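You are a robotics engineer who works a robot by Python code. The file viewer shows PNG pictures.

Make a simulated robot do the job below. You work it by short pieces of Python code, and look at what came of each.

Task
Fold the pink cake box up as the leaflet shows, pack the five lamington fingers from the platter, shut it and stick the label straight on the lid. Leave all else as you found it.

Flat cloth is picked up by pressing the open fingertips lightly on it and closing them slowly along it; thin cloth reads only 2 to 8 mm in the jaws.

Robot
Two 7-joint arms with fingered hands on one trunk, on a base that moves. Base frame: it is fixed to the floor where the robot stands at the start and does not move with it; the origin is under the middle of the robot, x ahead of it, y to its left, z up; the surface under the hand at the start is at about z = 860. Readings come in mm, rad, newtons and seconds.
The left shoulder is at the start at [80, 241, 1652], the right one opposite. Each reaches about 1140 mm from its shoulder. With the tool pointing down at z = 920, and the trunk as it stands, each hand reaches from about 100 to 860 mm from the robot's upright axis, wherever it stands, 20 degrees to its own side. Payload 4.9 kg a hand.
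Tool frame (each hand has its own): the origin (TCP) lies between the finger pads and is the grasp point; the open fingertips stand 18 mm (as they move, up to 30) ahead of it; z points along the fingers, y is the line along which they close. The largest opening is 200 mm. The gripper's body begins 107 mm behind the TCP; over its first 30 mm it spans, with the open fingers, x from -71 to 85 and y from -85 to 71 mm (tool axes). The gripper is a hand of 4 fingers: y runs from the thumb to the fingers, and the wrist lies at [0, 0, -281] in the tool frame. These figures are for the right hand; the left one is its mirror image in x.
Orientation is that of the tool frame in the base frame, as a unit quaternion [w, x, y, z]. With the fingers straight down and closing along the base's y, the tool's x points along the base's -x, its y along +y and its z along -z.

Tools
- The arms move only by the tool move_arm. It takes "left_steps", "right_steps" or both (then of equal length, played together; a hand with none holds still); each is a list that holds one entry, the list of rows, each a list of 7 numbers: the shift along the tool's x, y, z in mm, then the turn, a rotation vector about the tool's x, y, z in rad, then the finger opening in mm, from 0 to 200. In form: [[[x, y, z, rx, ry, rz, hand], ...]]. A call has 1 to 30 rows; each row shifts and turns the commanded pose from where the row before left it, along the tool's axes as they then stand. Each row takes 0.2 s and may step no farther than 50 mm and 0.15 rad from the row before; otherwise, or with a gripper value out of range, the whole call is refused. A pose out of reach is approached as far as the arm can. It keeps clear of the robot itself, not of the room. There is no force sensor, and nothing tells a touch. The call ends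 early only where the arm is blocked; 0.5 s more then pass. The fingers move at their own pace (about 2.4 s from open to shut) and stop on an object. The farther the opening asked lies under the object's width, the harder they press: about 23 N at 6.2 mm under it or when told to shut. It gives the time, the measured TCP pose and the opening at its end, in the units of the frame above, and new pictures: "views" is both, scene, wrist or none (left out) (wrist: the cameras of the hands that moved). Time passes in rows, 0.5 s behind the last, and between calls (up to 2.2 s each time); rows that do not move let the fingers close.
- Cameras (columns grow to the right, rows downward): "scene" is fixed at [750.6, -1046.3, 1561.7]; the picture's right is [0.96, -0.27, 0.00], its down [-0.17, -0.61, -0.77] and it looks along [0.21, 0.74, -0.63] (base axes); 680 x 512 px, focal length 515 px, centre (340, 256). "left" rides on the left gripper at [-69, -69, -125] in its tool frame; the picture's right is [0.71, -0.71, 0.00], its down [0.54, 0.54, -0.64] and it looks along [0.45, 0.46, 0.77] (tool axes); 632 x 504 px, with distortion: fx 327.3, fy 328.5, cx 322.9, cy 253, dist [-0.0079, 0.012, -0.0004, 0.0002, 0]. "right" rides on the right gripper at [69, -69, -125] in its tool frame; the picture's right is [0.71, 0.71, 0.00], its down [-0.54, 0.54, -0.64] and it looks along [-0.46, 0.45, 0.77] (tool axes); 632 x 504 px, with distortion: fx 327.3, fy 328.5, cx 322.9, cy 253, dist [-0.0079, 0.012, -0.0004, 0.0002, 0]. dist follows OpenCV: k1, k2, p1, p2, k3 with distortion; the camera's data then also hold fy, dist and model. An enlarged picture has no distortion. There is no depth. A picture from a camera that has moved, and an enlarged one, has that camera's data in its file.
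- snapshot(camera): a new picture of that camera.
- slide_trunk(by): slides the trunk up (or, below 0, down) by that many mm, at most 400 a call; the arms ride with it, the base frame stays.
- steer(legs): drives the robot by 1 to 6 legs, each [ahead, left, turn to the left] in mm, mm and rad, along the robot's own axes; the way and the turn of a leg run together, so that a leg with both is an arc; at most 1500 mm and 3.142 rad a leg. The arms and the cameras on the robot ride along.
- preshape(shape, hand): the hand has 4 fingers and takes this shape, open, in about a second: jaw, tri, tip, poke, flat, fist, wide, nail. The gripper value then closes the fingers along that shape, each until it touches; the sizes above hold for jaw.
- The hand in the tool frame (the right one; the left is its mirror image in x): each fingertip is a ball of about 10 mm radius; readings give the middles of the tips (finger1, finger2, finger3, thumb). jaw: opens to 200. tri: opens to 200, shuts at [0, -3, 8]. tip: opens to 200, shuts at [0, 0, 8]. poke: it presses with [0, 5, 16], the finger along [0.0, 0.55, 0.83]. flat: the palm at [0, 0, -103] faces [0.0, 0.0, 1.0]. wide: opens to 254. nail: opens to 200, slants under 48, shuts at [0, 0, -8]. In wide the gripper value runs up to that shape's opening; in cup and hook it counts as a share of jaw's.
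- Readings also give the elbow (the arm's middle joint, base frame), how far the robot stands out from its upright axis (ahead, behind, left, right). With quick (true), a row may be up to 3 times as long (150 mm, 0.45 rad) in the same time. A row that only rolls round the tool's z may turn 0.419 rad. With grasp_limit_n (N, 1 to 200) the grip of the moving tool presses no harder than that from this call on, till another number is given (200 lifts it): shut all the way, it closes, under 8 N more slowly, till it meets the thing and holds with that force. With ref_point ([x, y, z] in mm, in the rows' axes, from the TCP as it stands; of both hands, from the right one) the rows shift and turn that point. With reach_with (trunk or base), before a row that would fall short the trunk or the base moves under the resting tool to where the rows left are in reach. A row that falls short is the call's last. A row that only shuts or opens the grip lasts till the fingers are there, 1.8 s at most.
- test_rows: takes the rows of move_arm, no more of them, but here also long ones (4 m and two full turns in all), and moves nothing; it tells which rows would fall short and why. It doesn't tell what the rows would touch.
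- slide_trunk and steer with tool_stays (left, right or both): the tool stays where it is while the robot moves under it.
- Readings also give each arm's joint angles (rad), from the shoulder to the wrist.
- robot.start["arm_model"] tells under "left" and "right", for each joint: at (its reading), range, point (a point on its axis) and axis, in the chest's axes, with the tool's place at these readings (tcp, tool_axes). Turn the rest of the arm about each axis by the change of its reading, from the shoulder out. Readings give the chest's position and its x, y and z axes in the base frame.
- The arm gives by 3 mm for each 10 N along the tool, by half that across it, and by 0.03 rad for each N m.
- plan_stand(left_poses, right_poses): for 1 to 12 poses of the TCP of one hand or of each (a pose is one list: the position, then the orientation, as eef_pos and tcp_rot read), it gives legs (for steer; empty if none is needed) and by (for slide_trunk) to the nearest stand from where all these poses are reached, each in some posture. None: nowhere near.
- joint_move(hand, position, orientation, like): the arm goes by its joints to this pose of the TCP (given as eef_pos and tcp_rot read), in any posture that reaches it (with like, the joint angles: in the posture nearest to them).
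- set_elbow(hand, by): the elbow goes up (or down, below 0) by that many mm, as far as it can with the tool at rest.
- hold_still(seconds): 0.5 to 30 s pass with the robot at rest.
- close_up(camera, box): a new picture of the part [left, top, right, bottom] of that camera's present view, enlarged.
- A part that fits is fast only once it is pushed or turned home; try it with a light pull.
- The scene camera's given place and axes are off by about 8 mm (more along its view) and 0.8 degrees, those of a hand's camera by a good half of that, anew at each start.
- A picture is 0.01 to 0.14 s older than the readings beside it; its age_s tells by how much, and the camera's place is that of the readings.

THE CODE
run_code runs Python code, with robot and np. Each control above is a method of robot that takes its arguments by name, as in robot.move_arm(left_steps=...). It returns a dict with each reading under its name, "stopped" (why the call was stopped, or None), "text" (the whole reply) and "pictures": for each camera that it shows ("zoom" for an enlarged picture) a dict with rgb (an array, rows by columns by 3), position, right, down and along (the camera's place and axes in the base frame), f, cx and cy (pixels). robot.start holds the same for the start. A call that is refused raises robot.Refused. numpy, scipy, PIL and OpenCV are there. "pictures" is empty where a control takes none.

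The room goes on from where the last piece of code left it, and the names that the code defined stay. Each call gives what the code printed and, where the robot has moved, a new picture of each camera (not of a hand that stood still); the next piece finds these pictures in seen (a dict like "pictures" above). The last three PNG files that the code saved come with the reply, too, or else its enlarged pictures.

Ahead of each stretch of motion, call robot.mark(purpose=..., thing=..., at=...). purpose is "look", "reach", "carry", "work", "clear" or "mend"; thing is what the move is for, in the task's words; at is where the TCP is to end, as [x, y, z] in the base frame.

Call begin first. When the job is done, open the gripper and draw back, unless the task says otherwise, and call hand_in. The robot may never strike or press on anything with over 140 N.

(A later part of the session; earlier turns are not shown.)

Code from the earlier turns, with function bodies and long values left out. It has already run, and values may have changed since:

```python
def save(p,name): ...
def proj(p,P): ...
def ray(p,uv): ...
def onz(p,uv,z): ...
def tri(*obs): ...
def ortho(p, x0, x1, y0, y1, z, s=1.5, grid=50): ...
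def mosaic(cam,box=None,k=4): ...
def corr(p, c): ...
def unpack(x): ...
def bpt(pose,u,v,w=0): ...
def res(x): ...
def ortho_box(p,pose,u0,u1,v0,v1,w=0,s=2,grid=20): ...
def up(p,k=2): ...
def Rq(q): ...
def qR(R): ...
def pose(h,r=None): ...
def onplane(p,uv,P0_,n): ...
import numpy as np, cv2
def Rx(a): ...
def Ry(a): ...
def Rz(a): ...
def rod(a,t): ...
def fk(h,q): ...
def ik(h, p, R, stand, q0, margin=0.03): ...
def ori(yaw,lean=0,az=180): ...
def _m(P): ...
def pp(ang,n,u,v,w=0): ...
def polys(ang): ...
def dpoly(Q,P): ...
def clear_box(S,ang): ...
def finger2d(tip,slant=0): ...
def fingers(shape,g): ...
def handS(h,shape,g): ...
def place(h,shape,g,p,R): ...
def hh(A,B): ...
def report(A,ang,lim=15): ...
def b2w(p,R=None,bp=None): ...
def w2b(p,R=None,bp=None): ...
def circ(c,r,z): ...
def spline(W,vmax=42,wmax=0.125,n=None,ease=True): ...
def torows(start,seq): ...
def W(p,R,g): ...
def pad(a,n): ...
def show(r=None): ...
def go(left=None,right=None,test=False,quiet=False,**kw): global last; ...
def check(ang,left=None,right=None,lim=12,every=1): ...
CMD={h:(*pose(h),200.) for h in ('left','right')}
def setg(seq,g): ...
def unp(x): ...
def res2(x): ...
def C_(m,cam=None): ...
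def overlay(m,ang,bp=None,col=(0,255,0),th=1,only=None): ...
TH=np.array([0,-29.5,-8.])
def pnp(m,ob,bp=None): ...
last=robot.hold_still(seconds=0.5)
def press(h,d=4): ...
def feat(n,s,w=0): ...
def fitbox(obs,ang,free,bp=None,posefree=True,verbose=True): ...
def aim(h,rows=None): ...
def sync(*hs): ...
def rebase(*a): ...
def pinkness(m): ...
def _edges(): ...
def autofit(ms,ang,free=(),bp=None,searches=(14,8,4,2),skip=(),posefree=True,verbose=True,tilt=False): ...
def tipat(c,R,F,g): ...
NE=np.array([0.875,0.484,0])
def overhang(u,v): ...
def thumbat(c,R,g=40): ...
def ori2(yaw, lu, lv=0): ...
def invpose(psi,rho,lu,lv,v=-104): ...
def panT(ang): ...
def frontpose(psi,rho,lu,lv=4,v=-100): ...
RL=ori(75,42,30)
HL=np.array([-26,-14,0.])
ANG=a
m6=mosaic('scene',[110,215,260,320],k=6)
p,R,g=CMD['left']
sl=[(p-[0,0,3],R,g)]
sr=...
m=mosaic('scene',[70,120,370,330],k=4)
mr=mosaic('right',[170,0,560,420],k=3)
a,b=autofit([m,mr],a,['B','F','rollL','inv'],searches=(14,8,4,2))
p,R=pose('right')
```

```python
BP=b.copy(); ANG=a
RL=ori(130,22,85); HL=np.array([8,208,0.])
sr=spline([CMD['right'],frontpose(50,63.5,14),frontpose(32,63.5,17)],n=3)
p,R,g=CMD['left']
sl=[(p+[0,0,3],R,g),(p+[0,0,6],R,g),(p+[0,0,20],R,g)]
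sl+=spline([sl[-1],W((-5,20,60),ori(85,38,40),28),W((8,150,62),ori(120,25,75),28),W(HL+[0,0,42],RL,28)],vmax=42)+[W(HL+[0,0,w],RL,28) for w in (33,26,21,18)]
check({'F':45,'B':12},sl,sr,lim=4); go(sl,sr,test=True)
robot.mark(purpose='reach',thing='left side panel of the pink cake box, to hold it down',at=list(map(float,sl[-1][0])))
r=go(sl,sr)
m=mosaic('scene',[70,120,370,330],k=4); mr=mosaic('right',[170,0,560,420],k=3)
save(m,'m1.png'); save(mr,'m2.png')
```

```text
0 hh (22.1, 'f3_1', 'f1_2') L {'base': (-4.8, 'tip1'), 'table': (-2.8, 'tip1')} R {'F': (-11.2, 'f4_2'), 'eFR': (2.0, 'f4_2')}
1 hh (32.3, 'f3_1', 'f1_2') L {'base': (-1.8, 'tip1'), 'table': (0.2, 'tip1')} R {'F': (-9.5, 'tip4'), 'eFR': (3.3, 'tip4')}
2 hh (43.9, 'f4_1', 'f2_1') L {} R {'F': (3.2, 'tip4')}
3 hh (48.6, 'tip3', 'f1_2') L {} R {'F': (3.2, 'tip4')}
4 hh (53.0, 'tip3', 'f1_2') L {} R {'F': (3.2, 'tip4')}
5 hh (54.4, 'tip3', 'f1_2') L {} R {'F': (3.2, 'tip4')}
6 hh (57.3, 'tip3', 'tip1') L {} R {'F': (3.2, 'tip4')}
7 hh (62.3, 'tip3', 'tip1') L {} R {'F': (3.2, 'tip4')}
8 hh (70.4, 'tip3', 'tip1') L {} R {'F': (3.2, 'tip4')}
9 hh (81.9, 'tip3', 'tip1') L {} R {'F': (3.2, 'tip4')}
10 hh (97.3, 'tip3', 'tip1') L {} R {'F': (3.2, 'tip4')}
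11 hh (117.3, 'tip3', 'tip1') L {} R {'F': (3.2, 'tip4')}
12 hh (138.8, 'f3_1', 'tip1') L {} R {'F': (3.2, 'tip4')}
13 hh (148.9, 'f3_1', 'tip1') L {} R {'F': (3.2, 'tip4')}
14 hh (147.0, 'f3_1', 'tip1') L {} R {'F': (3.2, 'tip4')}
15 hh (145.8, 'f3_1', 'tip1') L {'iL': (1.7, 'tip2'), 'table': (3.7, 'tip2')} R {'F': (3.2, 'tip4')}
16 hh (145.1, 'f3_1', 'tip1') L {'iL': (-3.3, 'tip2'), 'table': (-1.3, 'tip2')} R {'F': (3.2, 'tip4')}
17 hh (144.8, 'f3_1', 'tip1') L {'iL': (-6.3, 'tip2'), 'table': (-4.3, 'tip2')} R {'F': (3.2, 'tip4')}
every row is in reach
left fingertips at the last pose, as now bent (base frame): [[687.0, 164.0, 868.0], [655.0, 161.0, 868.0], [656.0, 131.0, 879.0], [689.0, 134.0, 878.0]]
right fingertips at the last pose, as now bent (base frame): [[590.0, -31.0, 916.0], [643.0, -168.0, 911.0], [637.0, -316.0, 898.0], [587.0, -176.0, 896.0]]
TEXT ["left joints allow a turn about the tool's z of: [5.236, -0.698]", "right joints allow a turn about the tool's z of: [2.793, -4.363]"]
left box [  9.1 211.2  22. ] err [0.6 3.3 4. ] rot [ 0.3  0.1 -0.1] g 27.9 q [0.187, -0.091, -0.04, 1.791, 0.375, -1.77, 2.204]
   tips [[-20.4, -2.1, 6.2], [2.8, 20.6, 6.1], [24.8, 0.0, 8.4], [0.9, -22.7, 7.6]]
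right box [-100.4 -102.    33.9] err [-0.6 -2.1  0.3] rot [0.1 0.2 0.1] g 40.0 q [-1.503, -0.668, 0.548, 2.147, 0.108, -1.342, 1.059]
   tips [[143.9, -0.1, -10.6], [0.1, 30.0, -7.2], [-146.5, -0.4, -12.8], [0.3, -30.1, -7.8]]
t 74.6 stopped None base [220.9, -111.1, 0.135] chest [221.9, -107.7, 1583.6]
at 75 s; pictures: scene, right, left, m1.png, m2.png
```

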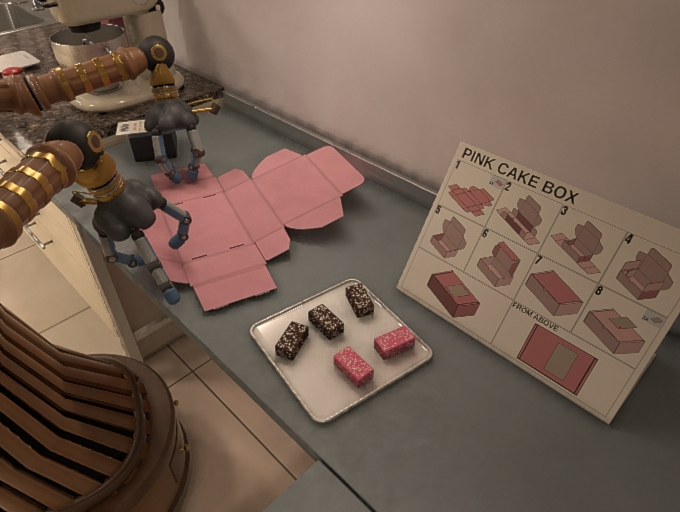

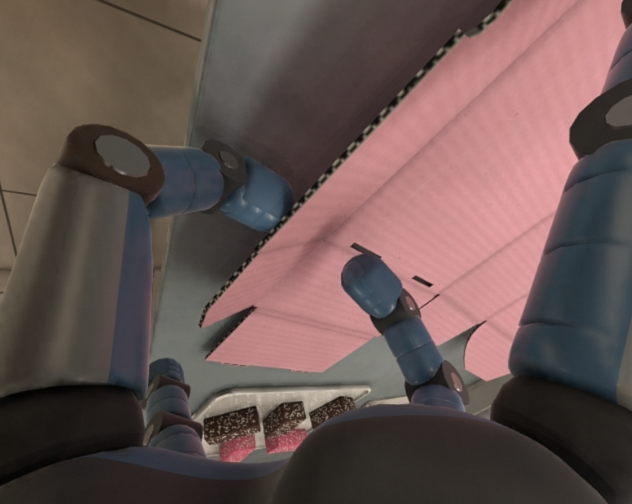

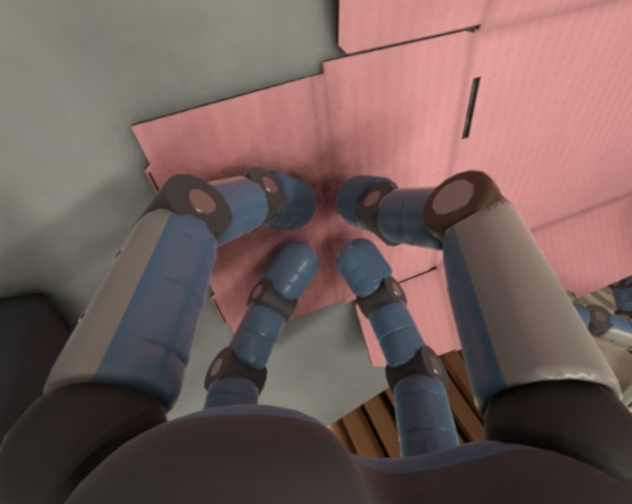

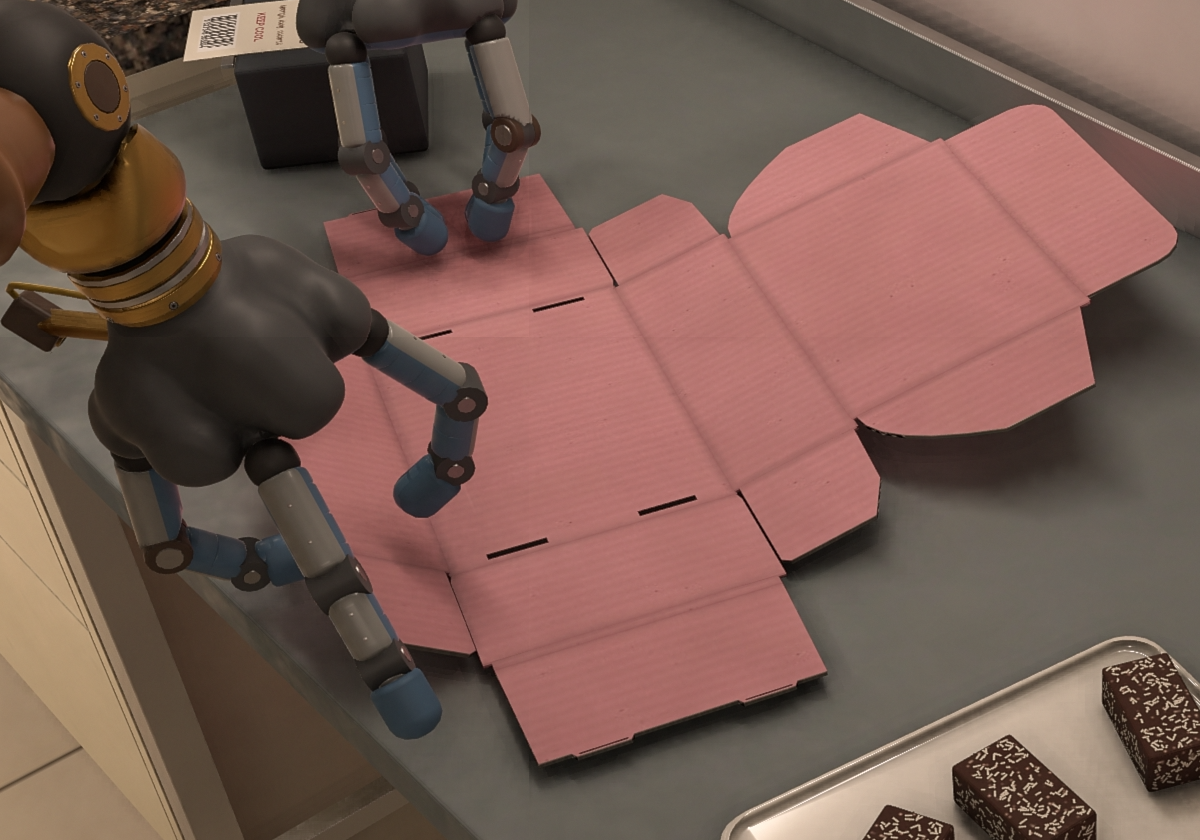

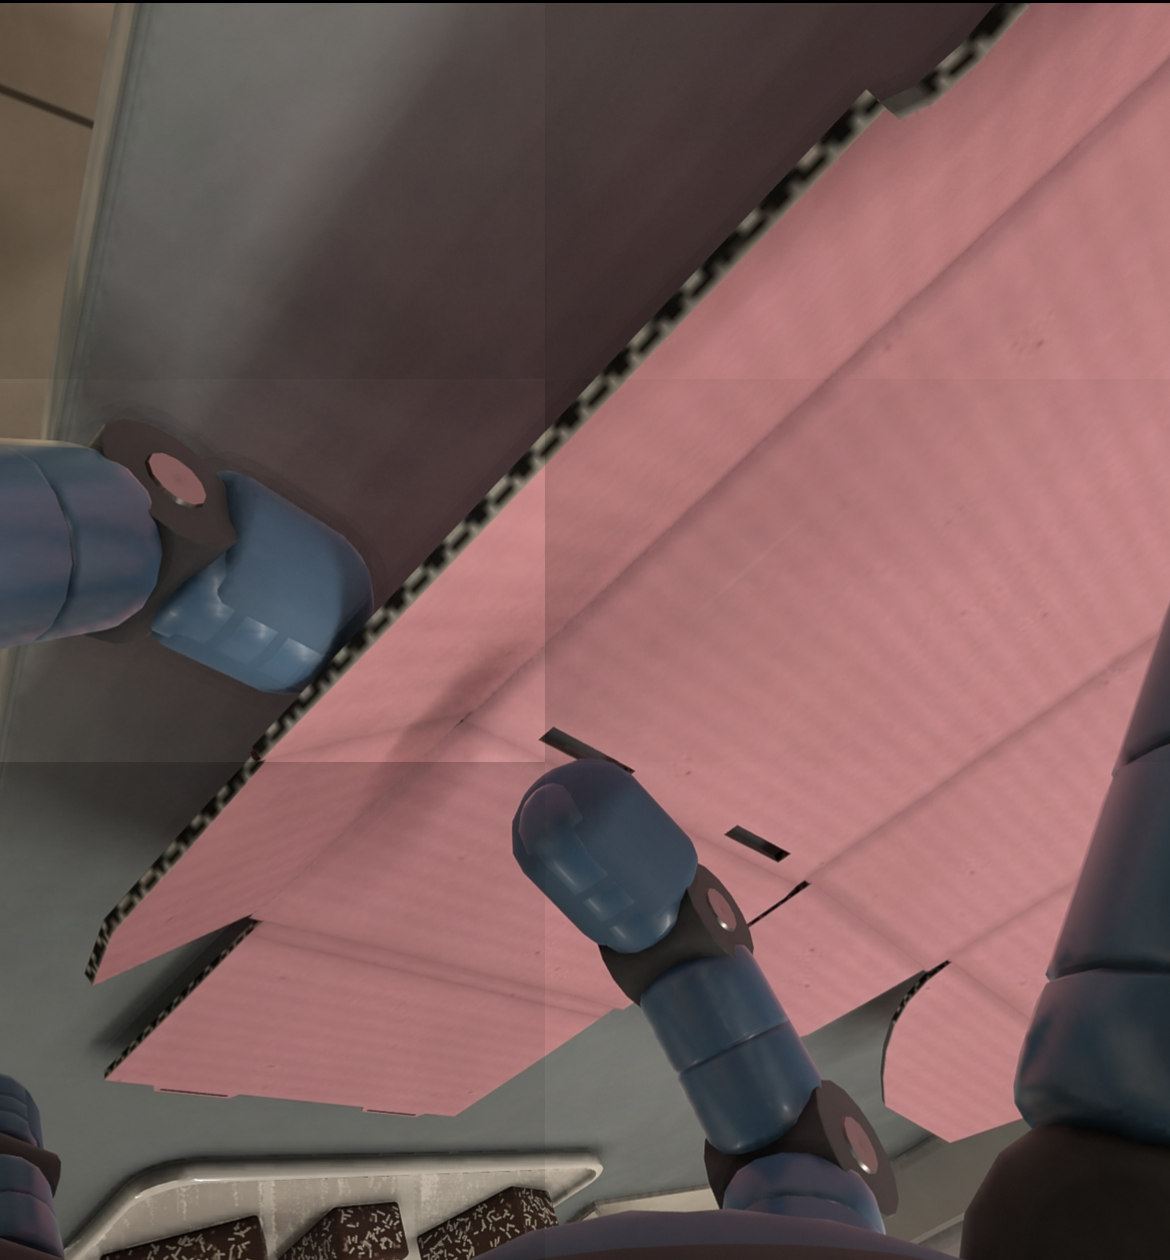

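```python
a,b=fitbox([(m,[('inF',-1,(826,673)),('inN',-1,(539,763)),('s1n',-1,(488,557)),('s2f',-1,(695,497)),('s2n',-1,(639,513)),('lidF',-1,(1090,302)),('lidF',1,(942,139)),('fl1',-1,(1094,384)),('fl1',1,(860,114)),('be2',-1,(877,514)),('be2',1,(664,194)),('inN',1,(324,222)),('inF',1,(541,174))]),
(mr,[('notch',-1,(884,110)),('fw',-1,(263,763)),('fe2',-1,(94,984)),('inN',-1,(107,1078)),('inF',-1,(456,1116)),('s2n',-1,(733,830)),('s2f',-1,(783,857))])],{'B':13,'inv':0,'rollL':1,'F':38,'oL':1},['B','rollL','oL','F','inv'])
a,b=autofit([m,mr],a,['B','F','rollL','oL'],bp=b,searches=(4,2,2)); overlay(m,a,b).save('m1.png')
p,R=pose('right'); print('thumb',w2b(p+R@TH,bp=b),'edge',pp(a,'F',-151.2,-100)); print(clear_box(np.array([[*w2b(p+R@TH,bp=b),10.3]]),a)['F'])
```

```text
shift [7.3 2.4 1. ] pose [705.7 -53.2] 10.42 {'B': (np.float64(13.8), np.float64(0.4)), 'rollL': (np.float64(1.2), np.float64(0.1)), 'oL': (np.float64(1.0), np.float64(0.5)), 'F': (np.float64(33.3), np.float64(0.7)), 'inv': (np.float64(0.0), np.float64(0.3))} rms 0.38 max 1.1 cam err [[ 0.   0.   0. ]
 [-0.5 -0.8 -0.3]]
shift [0.  0.7 0.2] pose [705.8 -52.5] 10.6 {'B': (13.8, 0.1), 'F': (33.1, 0.5), 'rollL': (0.9, 0.1), 'oL': (0.6, 0.2)} n [203, 85] rms 0.43 camerr [[ 0.   0.   0. ]
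 [ 0.1 -2.2  0.8]]
thumb [-140.8 -101.1   33. ] edge [-138.4  -99.3   44.4]
(-1.5, 0)
at 75 s; pictures: m1.png
```

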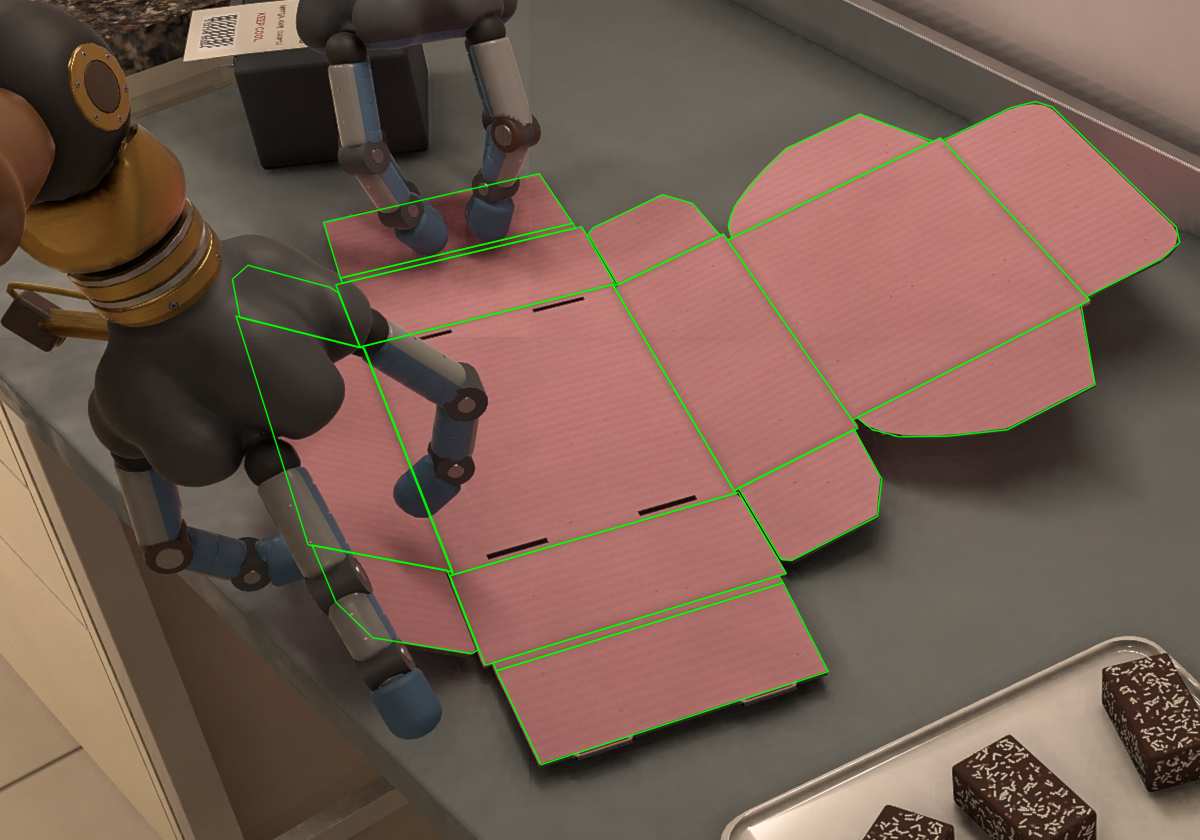

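```python
BP=b.copy(); ANG=a
p,R,g=CMD['left']
sl=[(p-[0,0,3],R,g)]
sr=spline([CMD['right'],frontpose(31,67,17,4,-80),frontpose(38,64,16,3,-45),frontpose(52,63.5,14,2,-28),frontpose(75,63.5,12,1,-27),frontpose(98,63.5,10,0,-27),frontpose(120,63.5,8,0,-27)],vmax=16)
print(len(sr)); check([{'F':x,'B':13} for x in np.linspace(35,130,len(sr))],sl,sr,lim=-20)
robot.mark(purpose='work',thing='front wall of the pink cake box',at=list(map(float,sr[-1][0])))
r=go(sl,sr)
m=mosaic('scene',[70,120,370,330],k=4); mr=mosaic('right',[170,0,560,420],k=3)
a=dict(ANG); a.update(inv=0,rollL=0,oL=0,F=128)
a,b=autofit([m,mr],a,['B','F','rollL'],searches=(14,8,4,2)); overlay(m,a,b).save('m1.png'); overlay(mr,a,b).save('m2.png')
```

```text
12
11 hh (54.0, 'f3_1', 'tip1') L {} R {}
TEXT ["left joints allow a turn about the tool's z of: [5.236, -0.698]", "right joints allow a turn about the tool's z of: [2.443, -3.665]"]
left box [  9.  208.5  25.4] err [ 4.1  3.2 10.4] rot [ 0.7 -0.7  0. ] g 27.6 q [0.187, -0.093, -0.04, 1.801, 0.374, -1.763, 2.206]
   tips [[-25.1, 0.4, 8.5], [-2.6, 21.5, 8.6], [24.8, 0.0, 8.4], [0.9, -22.7, 7.6]]
right box [-17.2 -28.6  49.3] err [-2.9 -2.1 -0.8] rot [0.1 0.5 0.8] g 39.8 q [-1.55, -0.182, 0.915, 1.913, 0.072, -1.688, 0.607]
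   tips [[143.9, -0.1, -10.6], [0.1, 30.0, -7.2], [-146.6, 0.9, -12.1], [-0.3, -30.8, -7.6]]
t 77.5 stopped None base [220.9, -111.1, 0.133] chest [220.7, -108.6, 1582.0]
shift [-8.5  7.6 -0.6] pose [697.2 -44.9] 9.98 {'B': (7.2, 0.3), 'F': (141.3, 1.0), 'rollL': (3.7, 0.2)} n [58, 6] rms 0.48 camerr [[ 0.  -0.   0. ]
 [-0.9 -0.9 -0.1]]
at 78 s; pictures: scene, right, left, m1.png, m2.png
```

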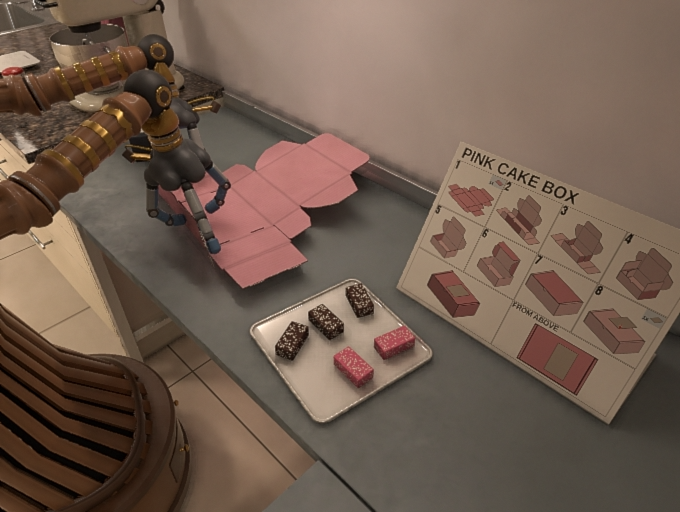

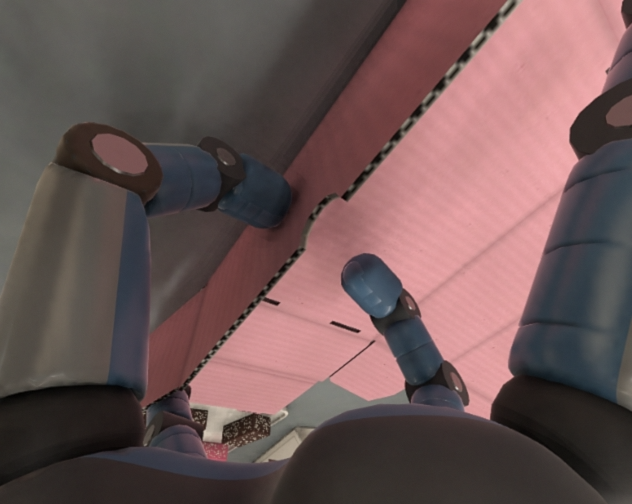

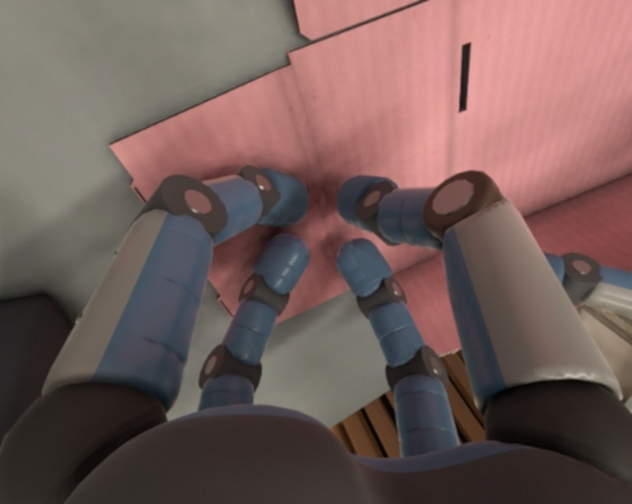

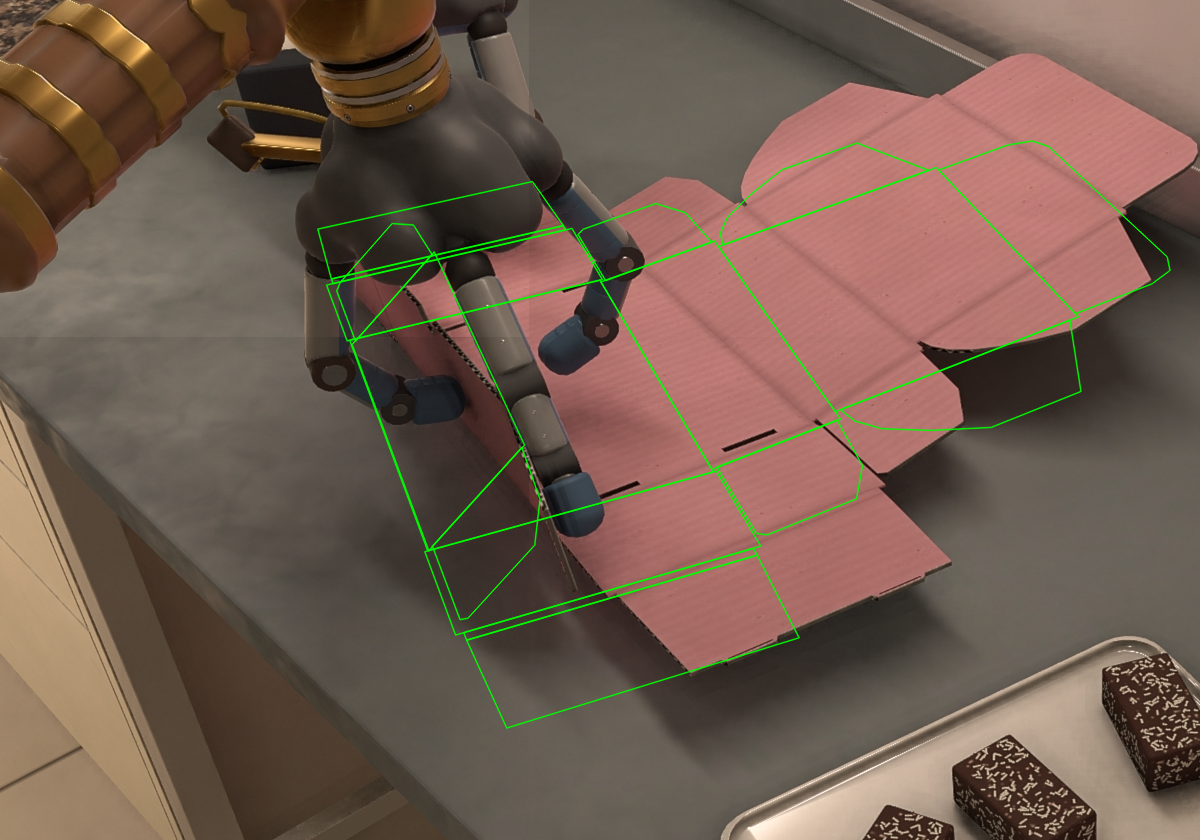

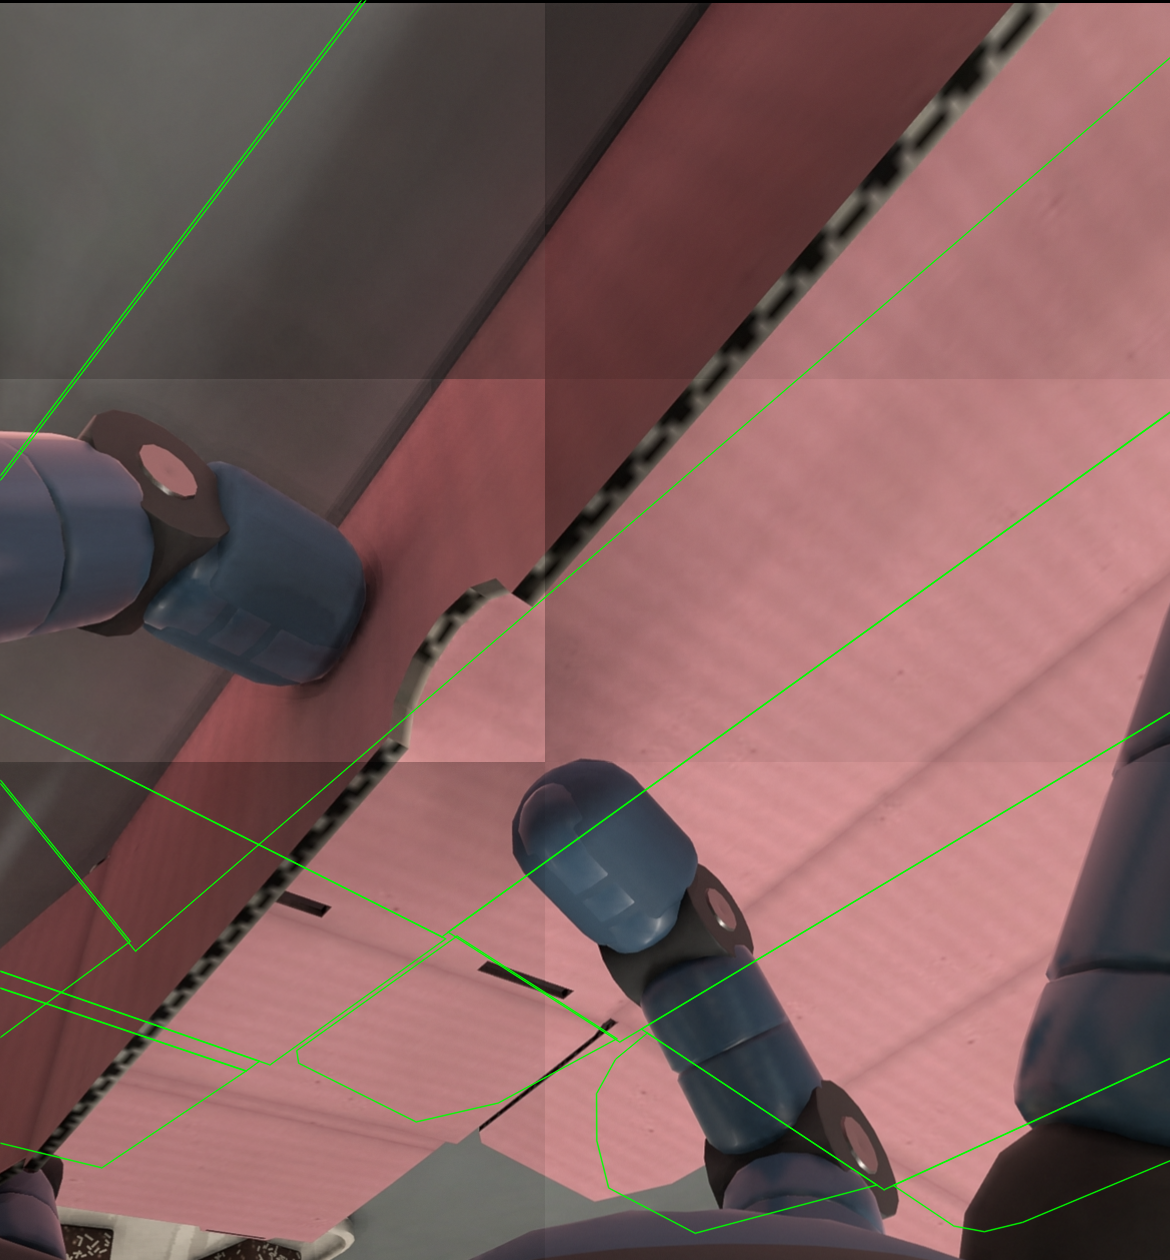

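```python
a,b=fitbox([(m,[('inF',-1,(951,563)),('inN',-1,(691,670)),('s1f',-1,(638,483)),('s2f',-1,(775,431)),('s2n',-1,(723,450)),('lidF',-1,(1127,212)),('lidF',1,(942,95)),('fl1',-1,(1151,281)),('fl1',1,(850,82)),('be2',-1,(963,420)),('be2',1,(666,177))]),
(mr,[('notch',-1,(408,748)),('notch',1,(532,605)),('s1f',-1,(326,912)),('s2n',-1,(484,966)),('s2f',-1,(568,995))])],{'B':13,'inv':0,'rollL':4,'F':90,'oL':4},['B','rollL','F','inv'])
a,b=autofit([m,mr],a,['B','F','rollL','inv'],bp=b,searches=(4,2,2),skip=('iL','oL','sL')); overlay(m,a,b).save('m1.png')
p,R=pose('right'); print('thumb',w2b(p+R@TH,bp=b),'edge',pp(a,'F',-151.2,0),'L',w2b(pose('left')[0],bp=b)); print(report(place('right','nail',40,*w2b(p,R,bp=b)),a,5))
print('tuck corners',[b2w(pp(a,'tuck',370,v),bp=b) for v in (-85,85)], 'n.p',[b2w(pp(a,'tuck',370,v),bp=b)@NE for v in (-85,85)], 'backsplash',np.array([813.4,596.4,0])@NE,np.array([1226.9,-122,0])@NE)
```

```text
shift [36.1 11.8  7.8] pose [741.9 -40.6] 18.4 {'B': (np.float64(15.1), np.float64(0.4)), 'rollL': (np.float64(5.0), np.float64(0.1)), 'F': (np.float64(83.2), np.float64(0.7)), 'inv': (np.float64(0.6), np.float64(0.3))} rms 0.79 max 2.1 cam err [[ 0.   0.   0. ]
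 [ 1.1 -2.5  0.9]]
shift [-1.4 -1.   0.3] pose [740.5 -41.6] 18.66 {'B': (14.1, 0.3), 'F': (85.3, 0.5), 'rollL': (5.1, 0.1), 'inv': (-0.2, 0.3)} n [146, 75] rms 0.47 camerr [[ 0.   0.   0. ]
 [ 0.3 -2.1  1.1]]
thumb [-87.5 -21.2  53.4] edge [-81.5   7.2  83.5] L [  1.8 206.   25.4]
{'F': (-3.3, 'tip4'), 'eFR': (-10.5, 'f3_2')}
tuck corners [array([1107. ,    0.3,  952.3]), array([1052.8,  160.7,  937. ])] n.p [np.float64(968.7987701533712), np.float64(999.040969416173)] backsplash 1000.3826 1014.4895000000001
at 78 s; pictures: m1.png
```

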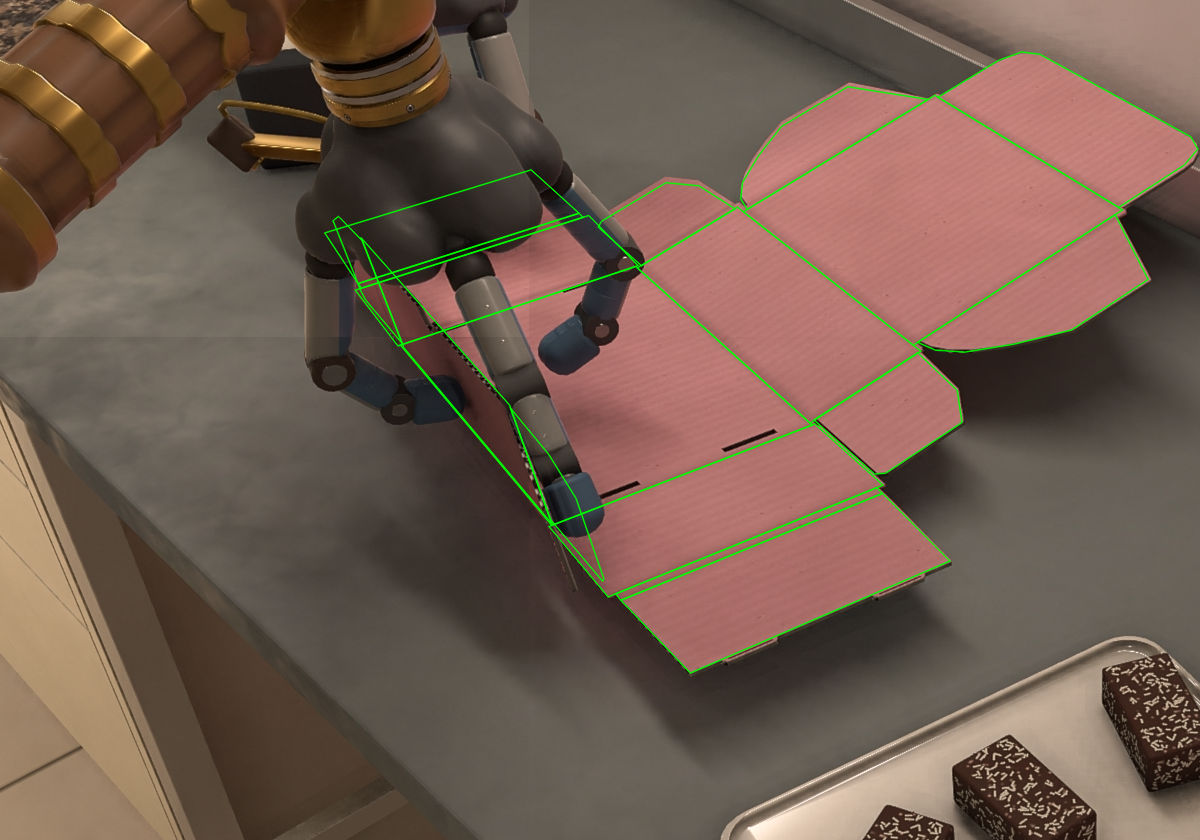

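```python
BP=b.copy(); ANG=a
st=(221,-111,7.75,1583)
for lean,az,u,v in [(32,35,55,-10),(32,45,56,-5),(36,50,56,0),(30,20,56,-15)]:
    R=ori(az+45,lean,az); A=place('left','jaw',28,np.array([u,v,29]),R)
    q,e,el=ik('left',*W((u,v,29),R,0)[:2],st,np.array(last['left_joint angles']))
    out=[]
    for psi,rho in ((120,62),(145,60),(160,58)):
        x=frontpose(psi,rho,8,0,-100); B=place('right','nail',40,*w2b(*x[:2])); out.append(hh(A,B))
    print((lean,az,u,v),round(e,1),q,out,report(A,{'F':172,'B':15},8))
print(report(B,{'F':172,'B':15},8))
```

```text
(32, 35, 55, -10) 0.0 [-0.1  0.4 -0.2  1.1  0.6 -1.8  1.9] [(22.7, 'f3_1', 'f1_1'), (7.4, 'f3_1', 'f1_1'), (7.3, 'f3_1', 'f1_1')] {'base': (2.7, 'tip1'), 'B': (3.0, 'tip1'), 'table': (4.7, 'tip1')}
(32, 45, 56, -5) 0.0 [-0.1  0.3 -0.2  1.2  0.6 -1.8  2. ] [(19.7, 'f3_1', 'f1_1'), (4.5, 'f3_1', 'f1_1'), (5.2, 'f3_1', 'f1_1')] {'base': (2.7, 'tip1'), 'B': (2.5, 'tip1'), 'table': (4.7, 'tip1')}
(36, 50, 56, 0) 0.0 [-0.1  0.3 -0.1  1.2  0.6 -1.7  2.1] [(20.7, 'f3_1', 'f1_1'), (7.1, 'f3_1', 'f1_1'), (7.0, 'f3_1', 'f1_1')] {'base': (2.1, 'tip1'), 'B': (1.9, 'tip1'), 'table': (4.1, 'tip1')}
(30, 20, 56, -15) 0.0 [-0.1  0.5 -0.2  1.   0.5 -1.8  1.7] [(23.6, 'f4_1', 'f2_1'), (13.9, 'f3_1', 'f1_1'), (12.6, 'f3_1', 'f1_1')] {'base': (3.1, 'tip1'), 'B': (3.7, 'tip1'), 'table': (5.1, 'tip1')}
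{'F': (0.6, 'tip4'), 'eFR': (7.5, 'tip4')}
at 78 s; pictures: none, as the robot has not moved
```

```python
import inspect
ms=mosaic('scene',[70,120,370,330],k=4); save(ms,'a.png')
p=robot.snapshot(camera='left')['pictures']['left']; save(p,'b.png')
p=robot.snapshot(camera='right')['pictures']['right']; save(p,'c.png')
show()
```

```text
left box [  1.8 206.   25.4] err [ 4.1  3.2 10.4] rot [ 0.7 -0.7  0. ] g 27.6 q [0.187, -0.093, -0.04, 1.801, 0.374, -1.763, 2.206]
   tips [[-25.1, 0.4, 8.5], [-2.6, 21.5, 8.6], [24.8, 0.0, 8.4], [0.9, -22.7, 7.6]]
right box [-57.5 -25.   49.3] err [-2.9 -2.1 -0.8] rot [0.1 0.5 0.8] g 39.8 q [-1.55, -0.182, 0.915, 1.913, 0.072, -1.688, 0.607]
   tips [[143.9, -0.1, -10.6], [0.1, 30.0, -7.2], [-146.6, 0.9, -12.1], [-0.3, -30.8, -7.6]]
t 77.5 stopped None base [220.9, -111.1, 0.133] chest [220.7, -108.6, 1582.0]
at 78 s; pictures: a.png, b.png, c.png
```

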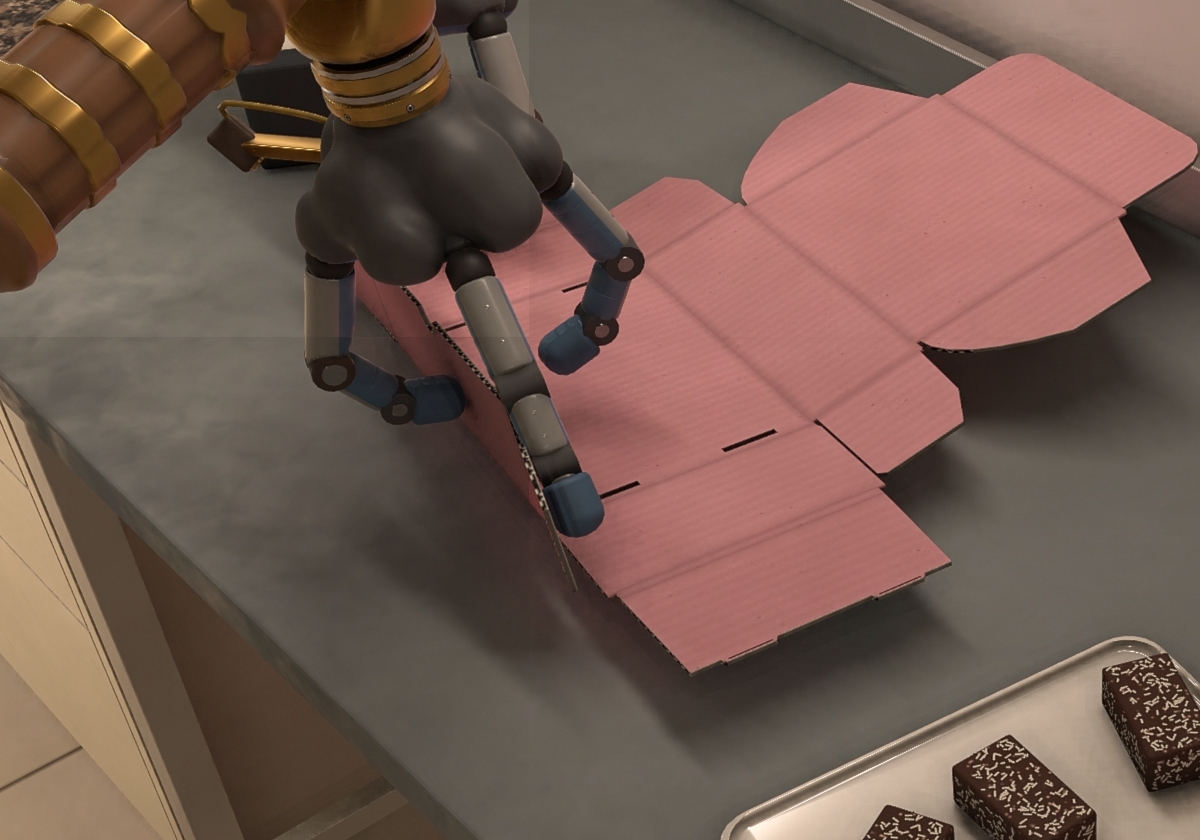

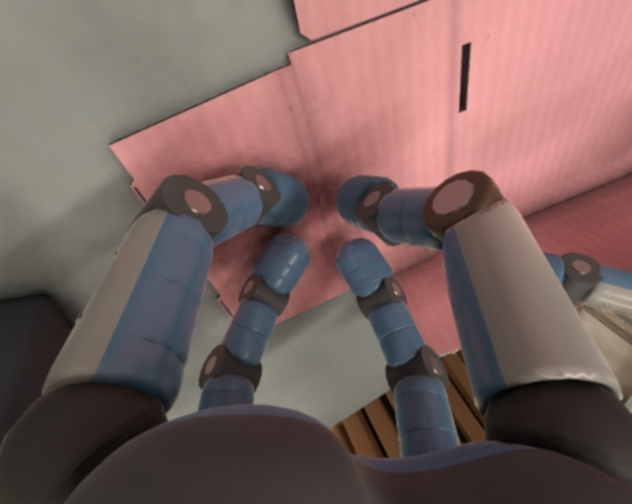

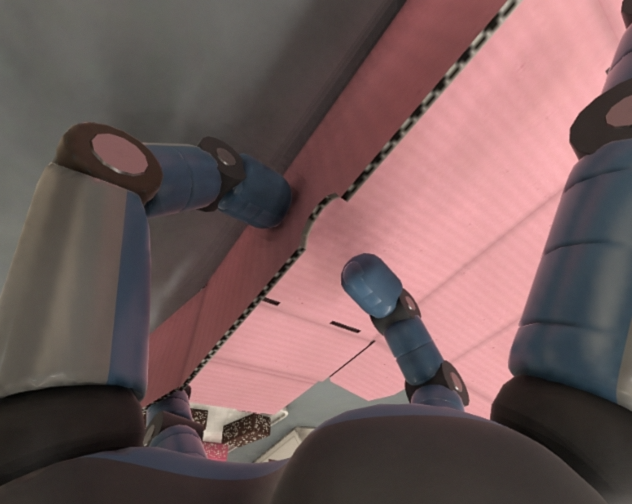

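```python
print(np.round(w2b(CMD['right'][0],CMD['right'][1])[1],3), w2b(CMD['right'][0]+CMD['right'][1]@TH))
Wr=[CMD['right'],frontpose(58,57,10,3,-35),frontpose(38,60,18,3,-72),frontpose(22,62,26,3,-100)]
seqR=spline(Wr,vmax=20,wmax=0.09)
def Fof(ps):
    c=w2b(ps[0]+ps[1]@TH); rho=np.hypot(c[0]+76.1,c[2]+1); psi=np.degrees(np.arctan2(c[2]+1,-76.1-c[0])); return psi+np.degrees(np.arcsin(11.5/rho))
angs=[dict(B=14,F=Fof(s)) for s in seqR]
print([round(a['F']) for a in angs])
check(angs,right=seqR,lim=8)
go(right=seqR,test=True);
```

```text
[[ 0.1  1.   0.1]
 [ 1.  -0.1 -0. ]
 [ 0.   0.1 -1. ]] [-84.1 -19.7  54. ]
[88, 77, 68, 60, 52, 44, 37, 33]
0 hh (54.2, 'f3_1', 'tip1') L {'oL': (3.4, 'tip3'), 'sL': (1.2, 'tip1'), 'iL': (-9.3, 'tip1'), 'table': (-7.3, 'tip1')} R {'F': (0.5, 'tip4'), 'eFR': (-11.8, 'f3_2')}
1 hh (60.3, 'f3_1', 'tip1') L {'oL': (3.4, 'tip3'), 'sL': (1.2, 'tip1'), 'iL': (-9.3, 'tip1'), 'table': (-7.3, 'tip1')} R {'F': (0.5, 'tip4'), 'eFR': (-2.7, 'f3_2')}
2 hh (73.5, 'f3_1', 'tip1') L {'oL': (3.4, 'tip3'), 'sL': (1.2, 'tip1'), 'iL': (-9.3, 'tip1'), 'table': (-7.3, 'tip1')} R {'F': (0.5, 'tip4'), 'eFR': (3.8, 'f3_2')}
3 hh (89.1, 'f3_1', 'tip1') L {'oL': (3.4, 'tip3'), 'sL': (1.2, 'tip1'), 'iL': (-9.3, 'tip1'), 'table': (-7.3, 'tip1')} R {'F': (0.5, 'tip4'), 'eFR': (3.4, 'f3_2')}
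4 hh (107.1, 'f3_1', 'tip1') L {'oL': (3.4, 'tip3'), 'sL': (1.2, 'tip1'), 'iL': (-9.3, 'tip1'), 'table': (-7.3, 'tip1')} R {'F': (0.5, 'tip4')}
5 hh (123.6, 'f3_1', 'tip1') L {'oL': (3.4, 'tip3'), 'sL': (1.2, 'tip1'), 'iL': (-9.3, 'tip1'), 'table': (-7.3, 'tip1')} R {'F': (0.4, 'tip4')}
6 hh (137.5, 'f3_1', 'tip1') L {'oL': (3.4, 'tip3'), 'sL': (1.2, 'tip1'), 'iL': (-9.3, 'tip1'), 'table': (-7.3, 'tip1')} R {'F': (0.4, 'tip4')}
7 hh (144.8, 'f3_1', 'tip1') L {'oL': (3.4, 'tip3'), 'sL': (1.2, 'tip1'), 'iL': (-9.3, 'tip1'), 'table': (-7.3, 'tip1')} R {'F': (0.4, 'tip4'), 'eFR': (7.4, 'tip4'), 'table': (7.9, 'f4_2')}
every row is in reach
right fingertips at the last pose, as now bent (base frame): [[624.0, -36.0, 908.0], [697.0, -164.0, 909.0], [717.0, -311.0, 894.0], [645.0, -180.0, 883.0]]
at 78 s; pictures: scene
```

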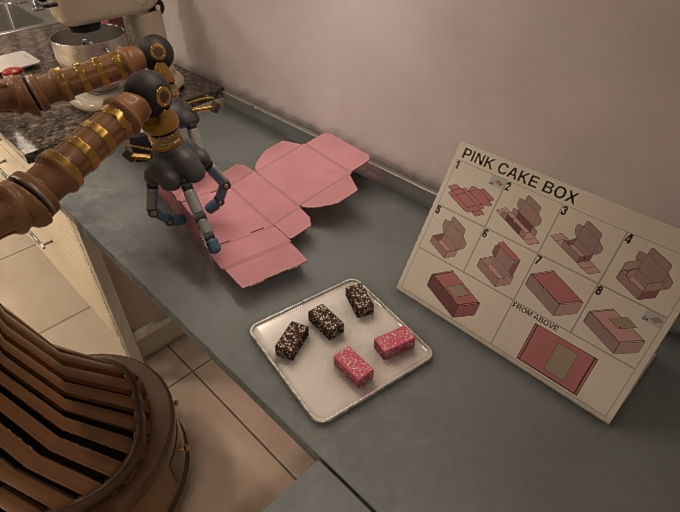

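```python
robot.mark(purpose='mend',thing='front wall of the cake box',at=[float(x) for x in seqR[-1][0]])
go(right=seqR)
ms=mosaic('scene',[70,120,370,330],k=4); mr=mosaic('right',[170,0,560,420],k=3)
a,b=autofit([ms,mr],dict(B=14,F=36),['B','F'])
overlay(ms,a,b).save('a.png'); overlay(mr,a,b).save('b.png')
```

```text
TEXT ["right joints allow a turn about the tool's z of: [2.967, -4.189]"]
left box [  2.9 205.4  26.3] err [ 5.4  3.  11.3] rot [ 0.5 -0.6 -0.2] g 27.6 q [0.187, -0.093, -0.04, 1.798, 0.372, -1.763, 2.203]
   tips [[-23.6, 0.1, 7.6], [-0.7, 23.2, 8.0], [24.8, 0.0, 8.4], [0.9, -22.7, 7.6]]
right box [-103.5 -100.8   28.6] err [ 0.2 -0.4  0.7] rot [ 0.1  0.3 -0.1] g 40.0 q [-1.407, -0.635, 0.565, 2.077, 0.042, -1.162, 0.812]
   tips [[143.8, -0.6, -11.1], [0.1, 30.0, -7.2], [-146.2, -0.1, -13.2], [-0.2, -29.5, -7.9]]
t 79.6 stopped None base [220.9, -111.1, 0.135] chest [222.0, -109.6, 1584.1]
shift [ 0.4 -2.6  0. ] pose [741.  -44.2] 18.7 {'B': (13.7, 0.1), 'F': (38.4, 2.2)} n [221, 67] rms 0.53 camerr [[ 0.   0.   0. ]
 [-0.4  0.5 -0.6]]
at 80 s; pictures: scene, right, a.png, b.png
```

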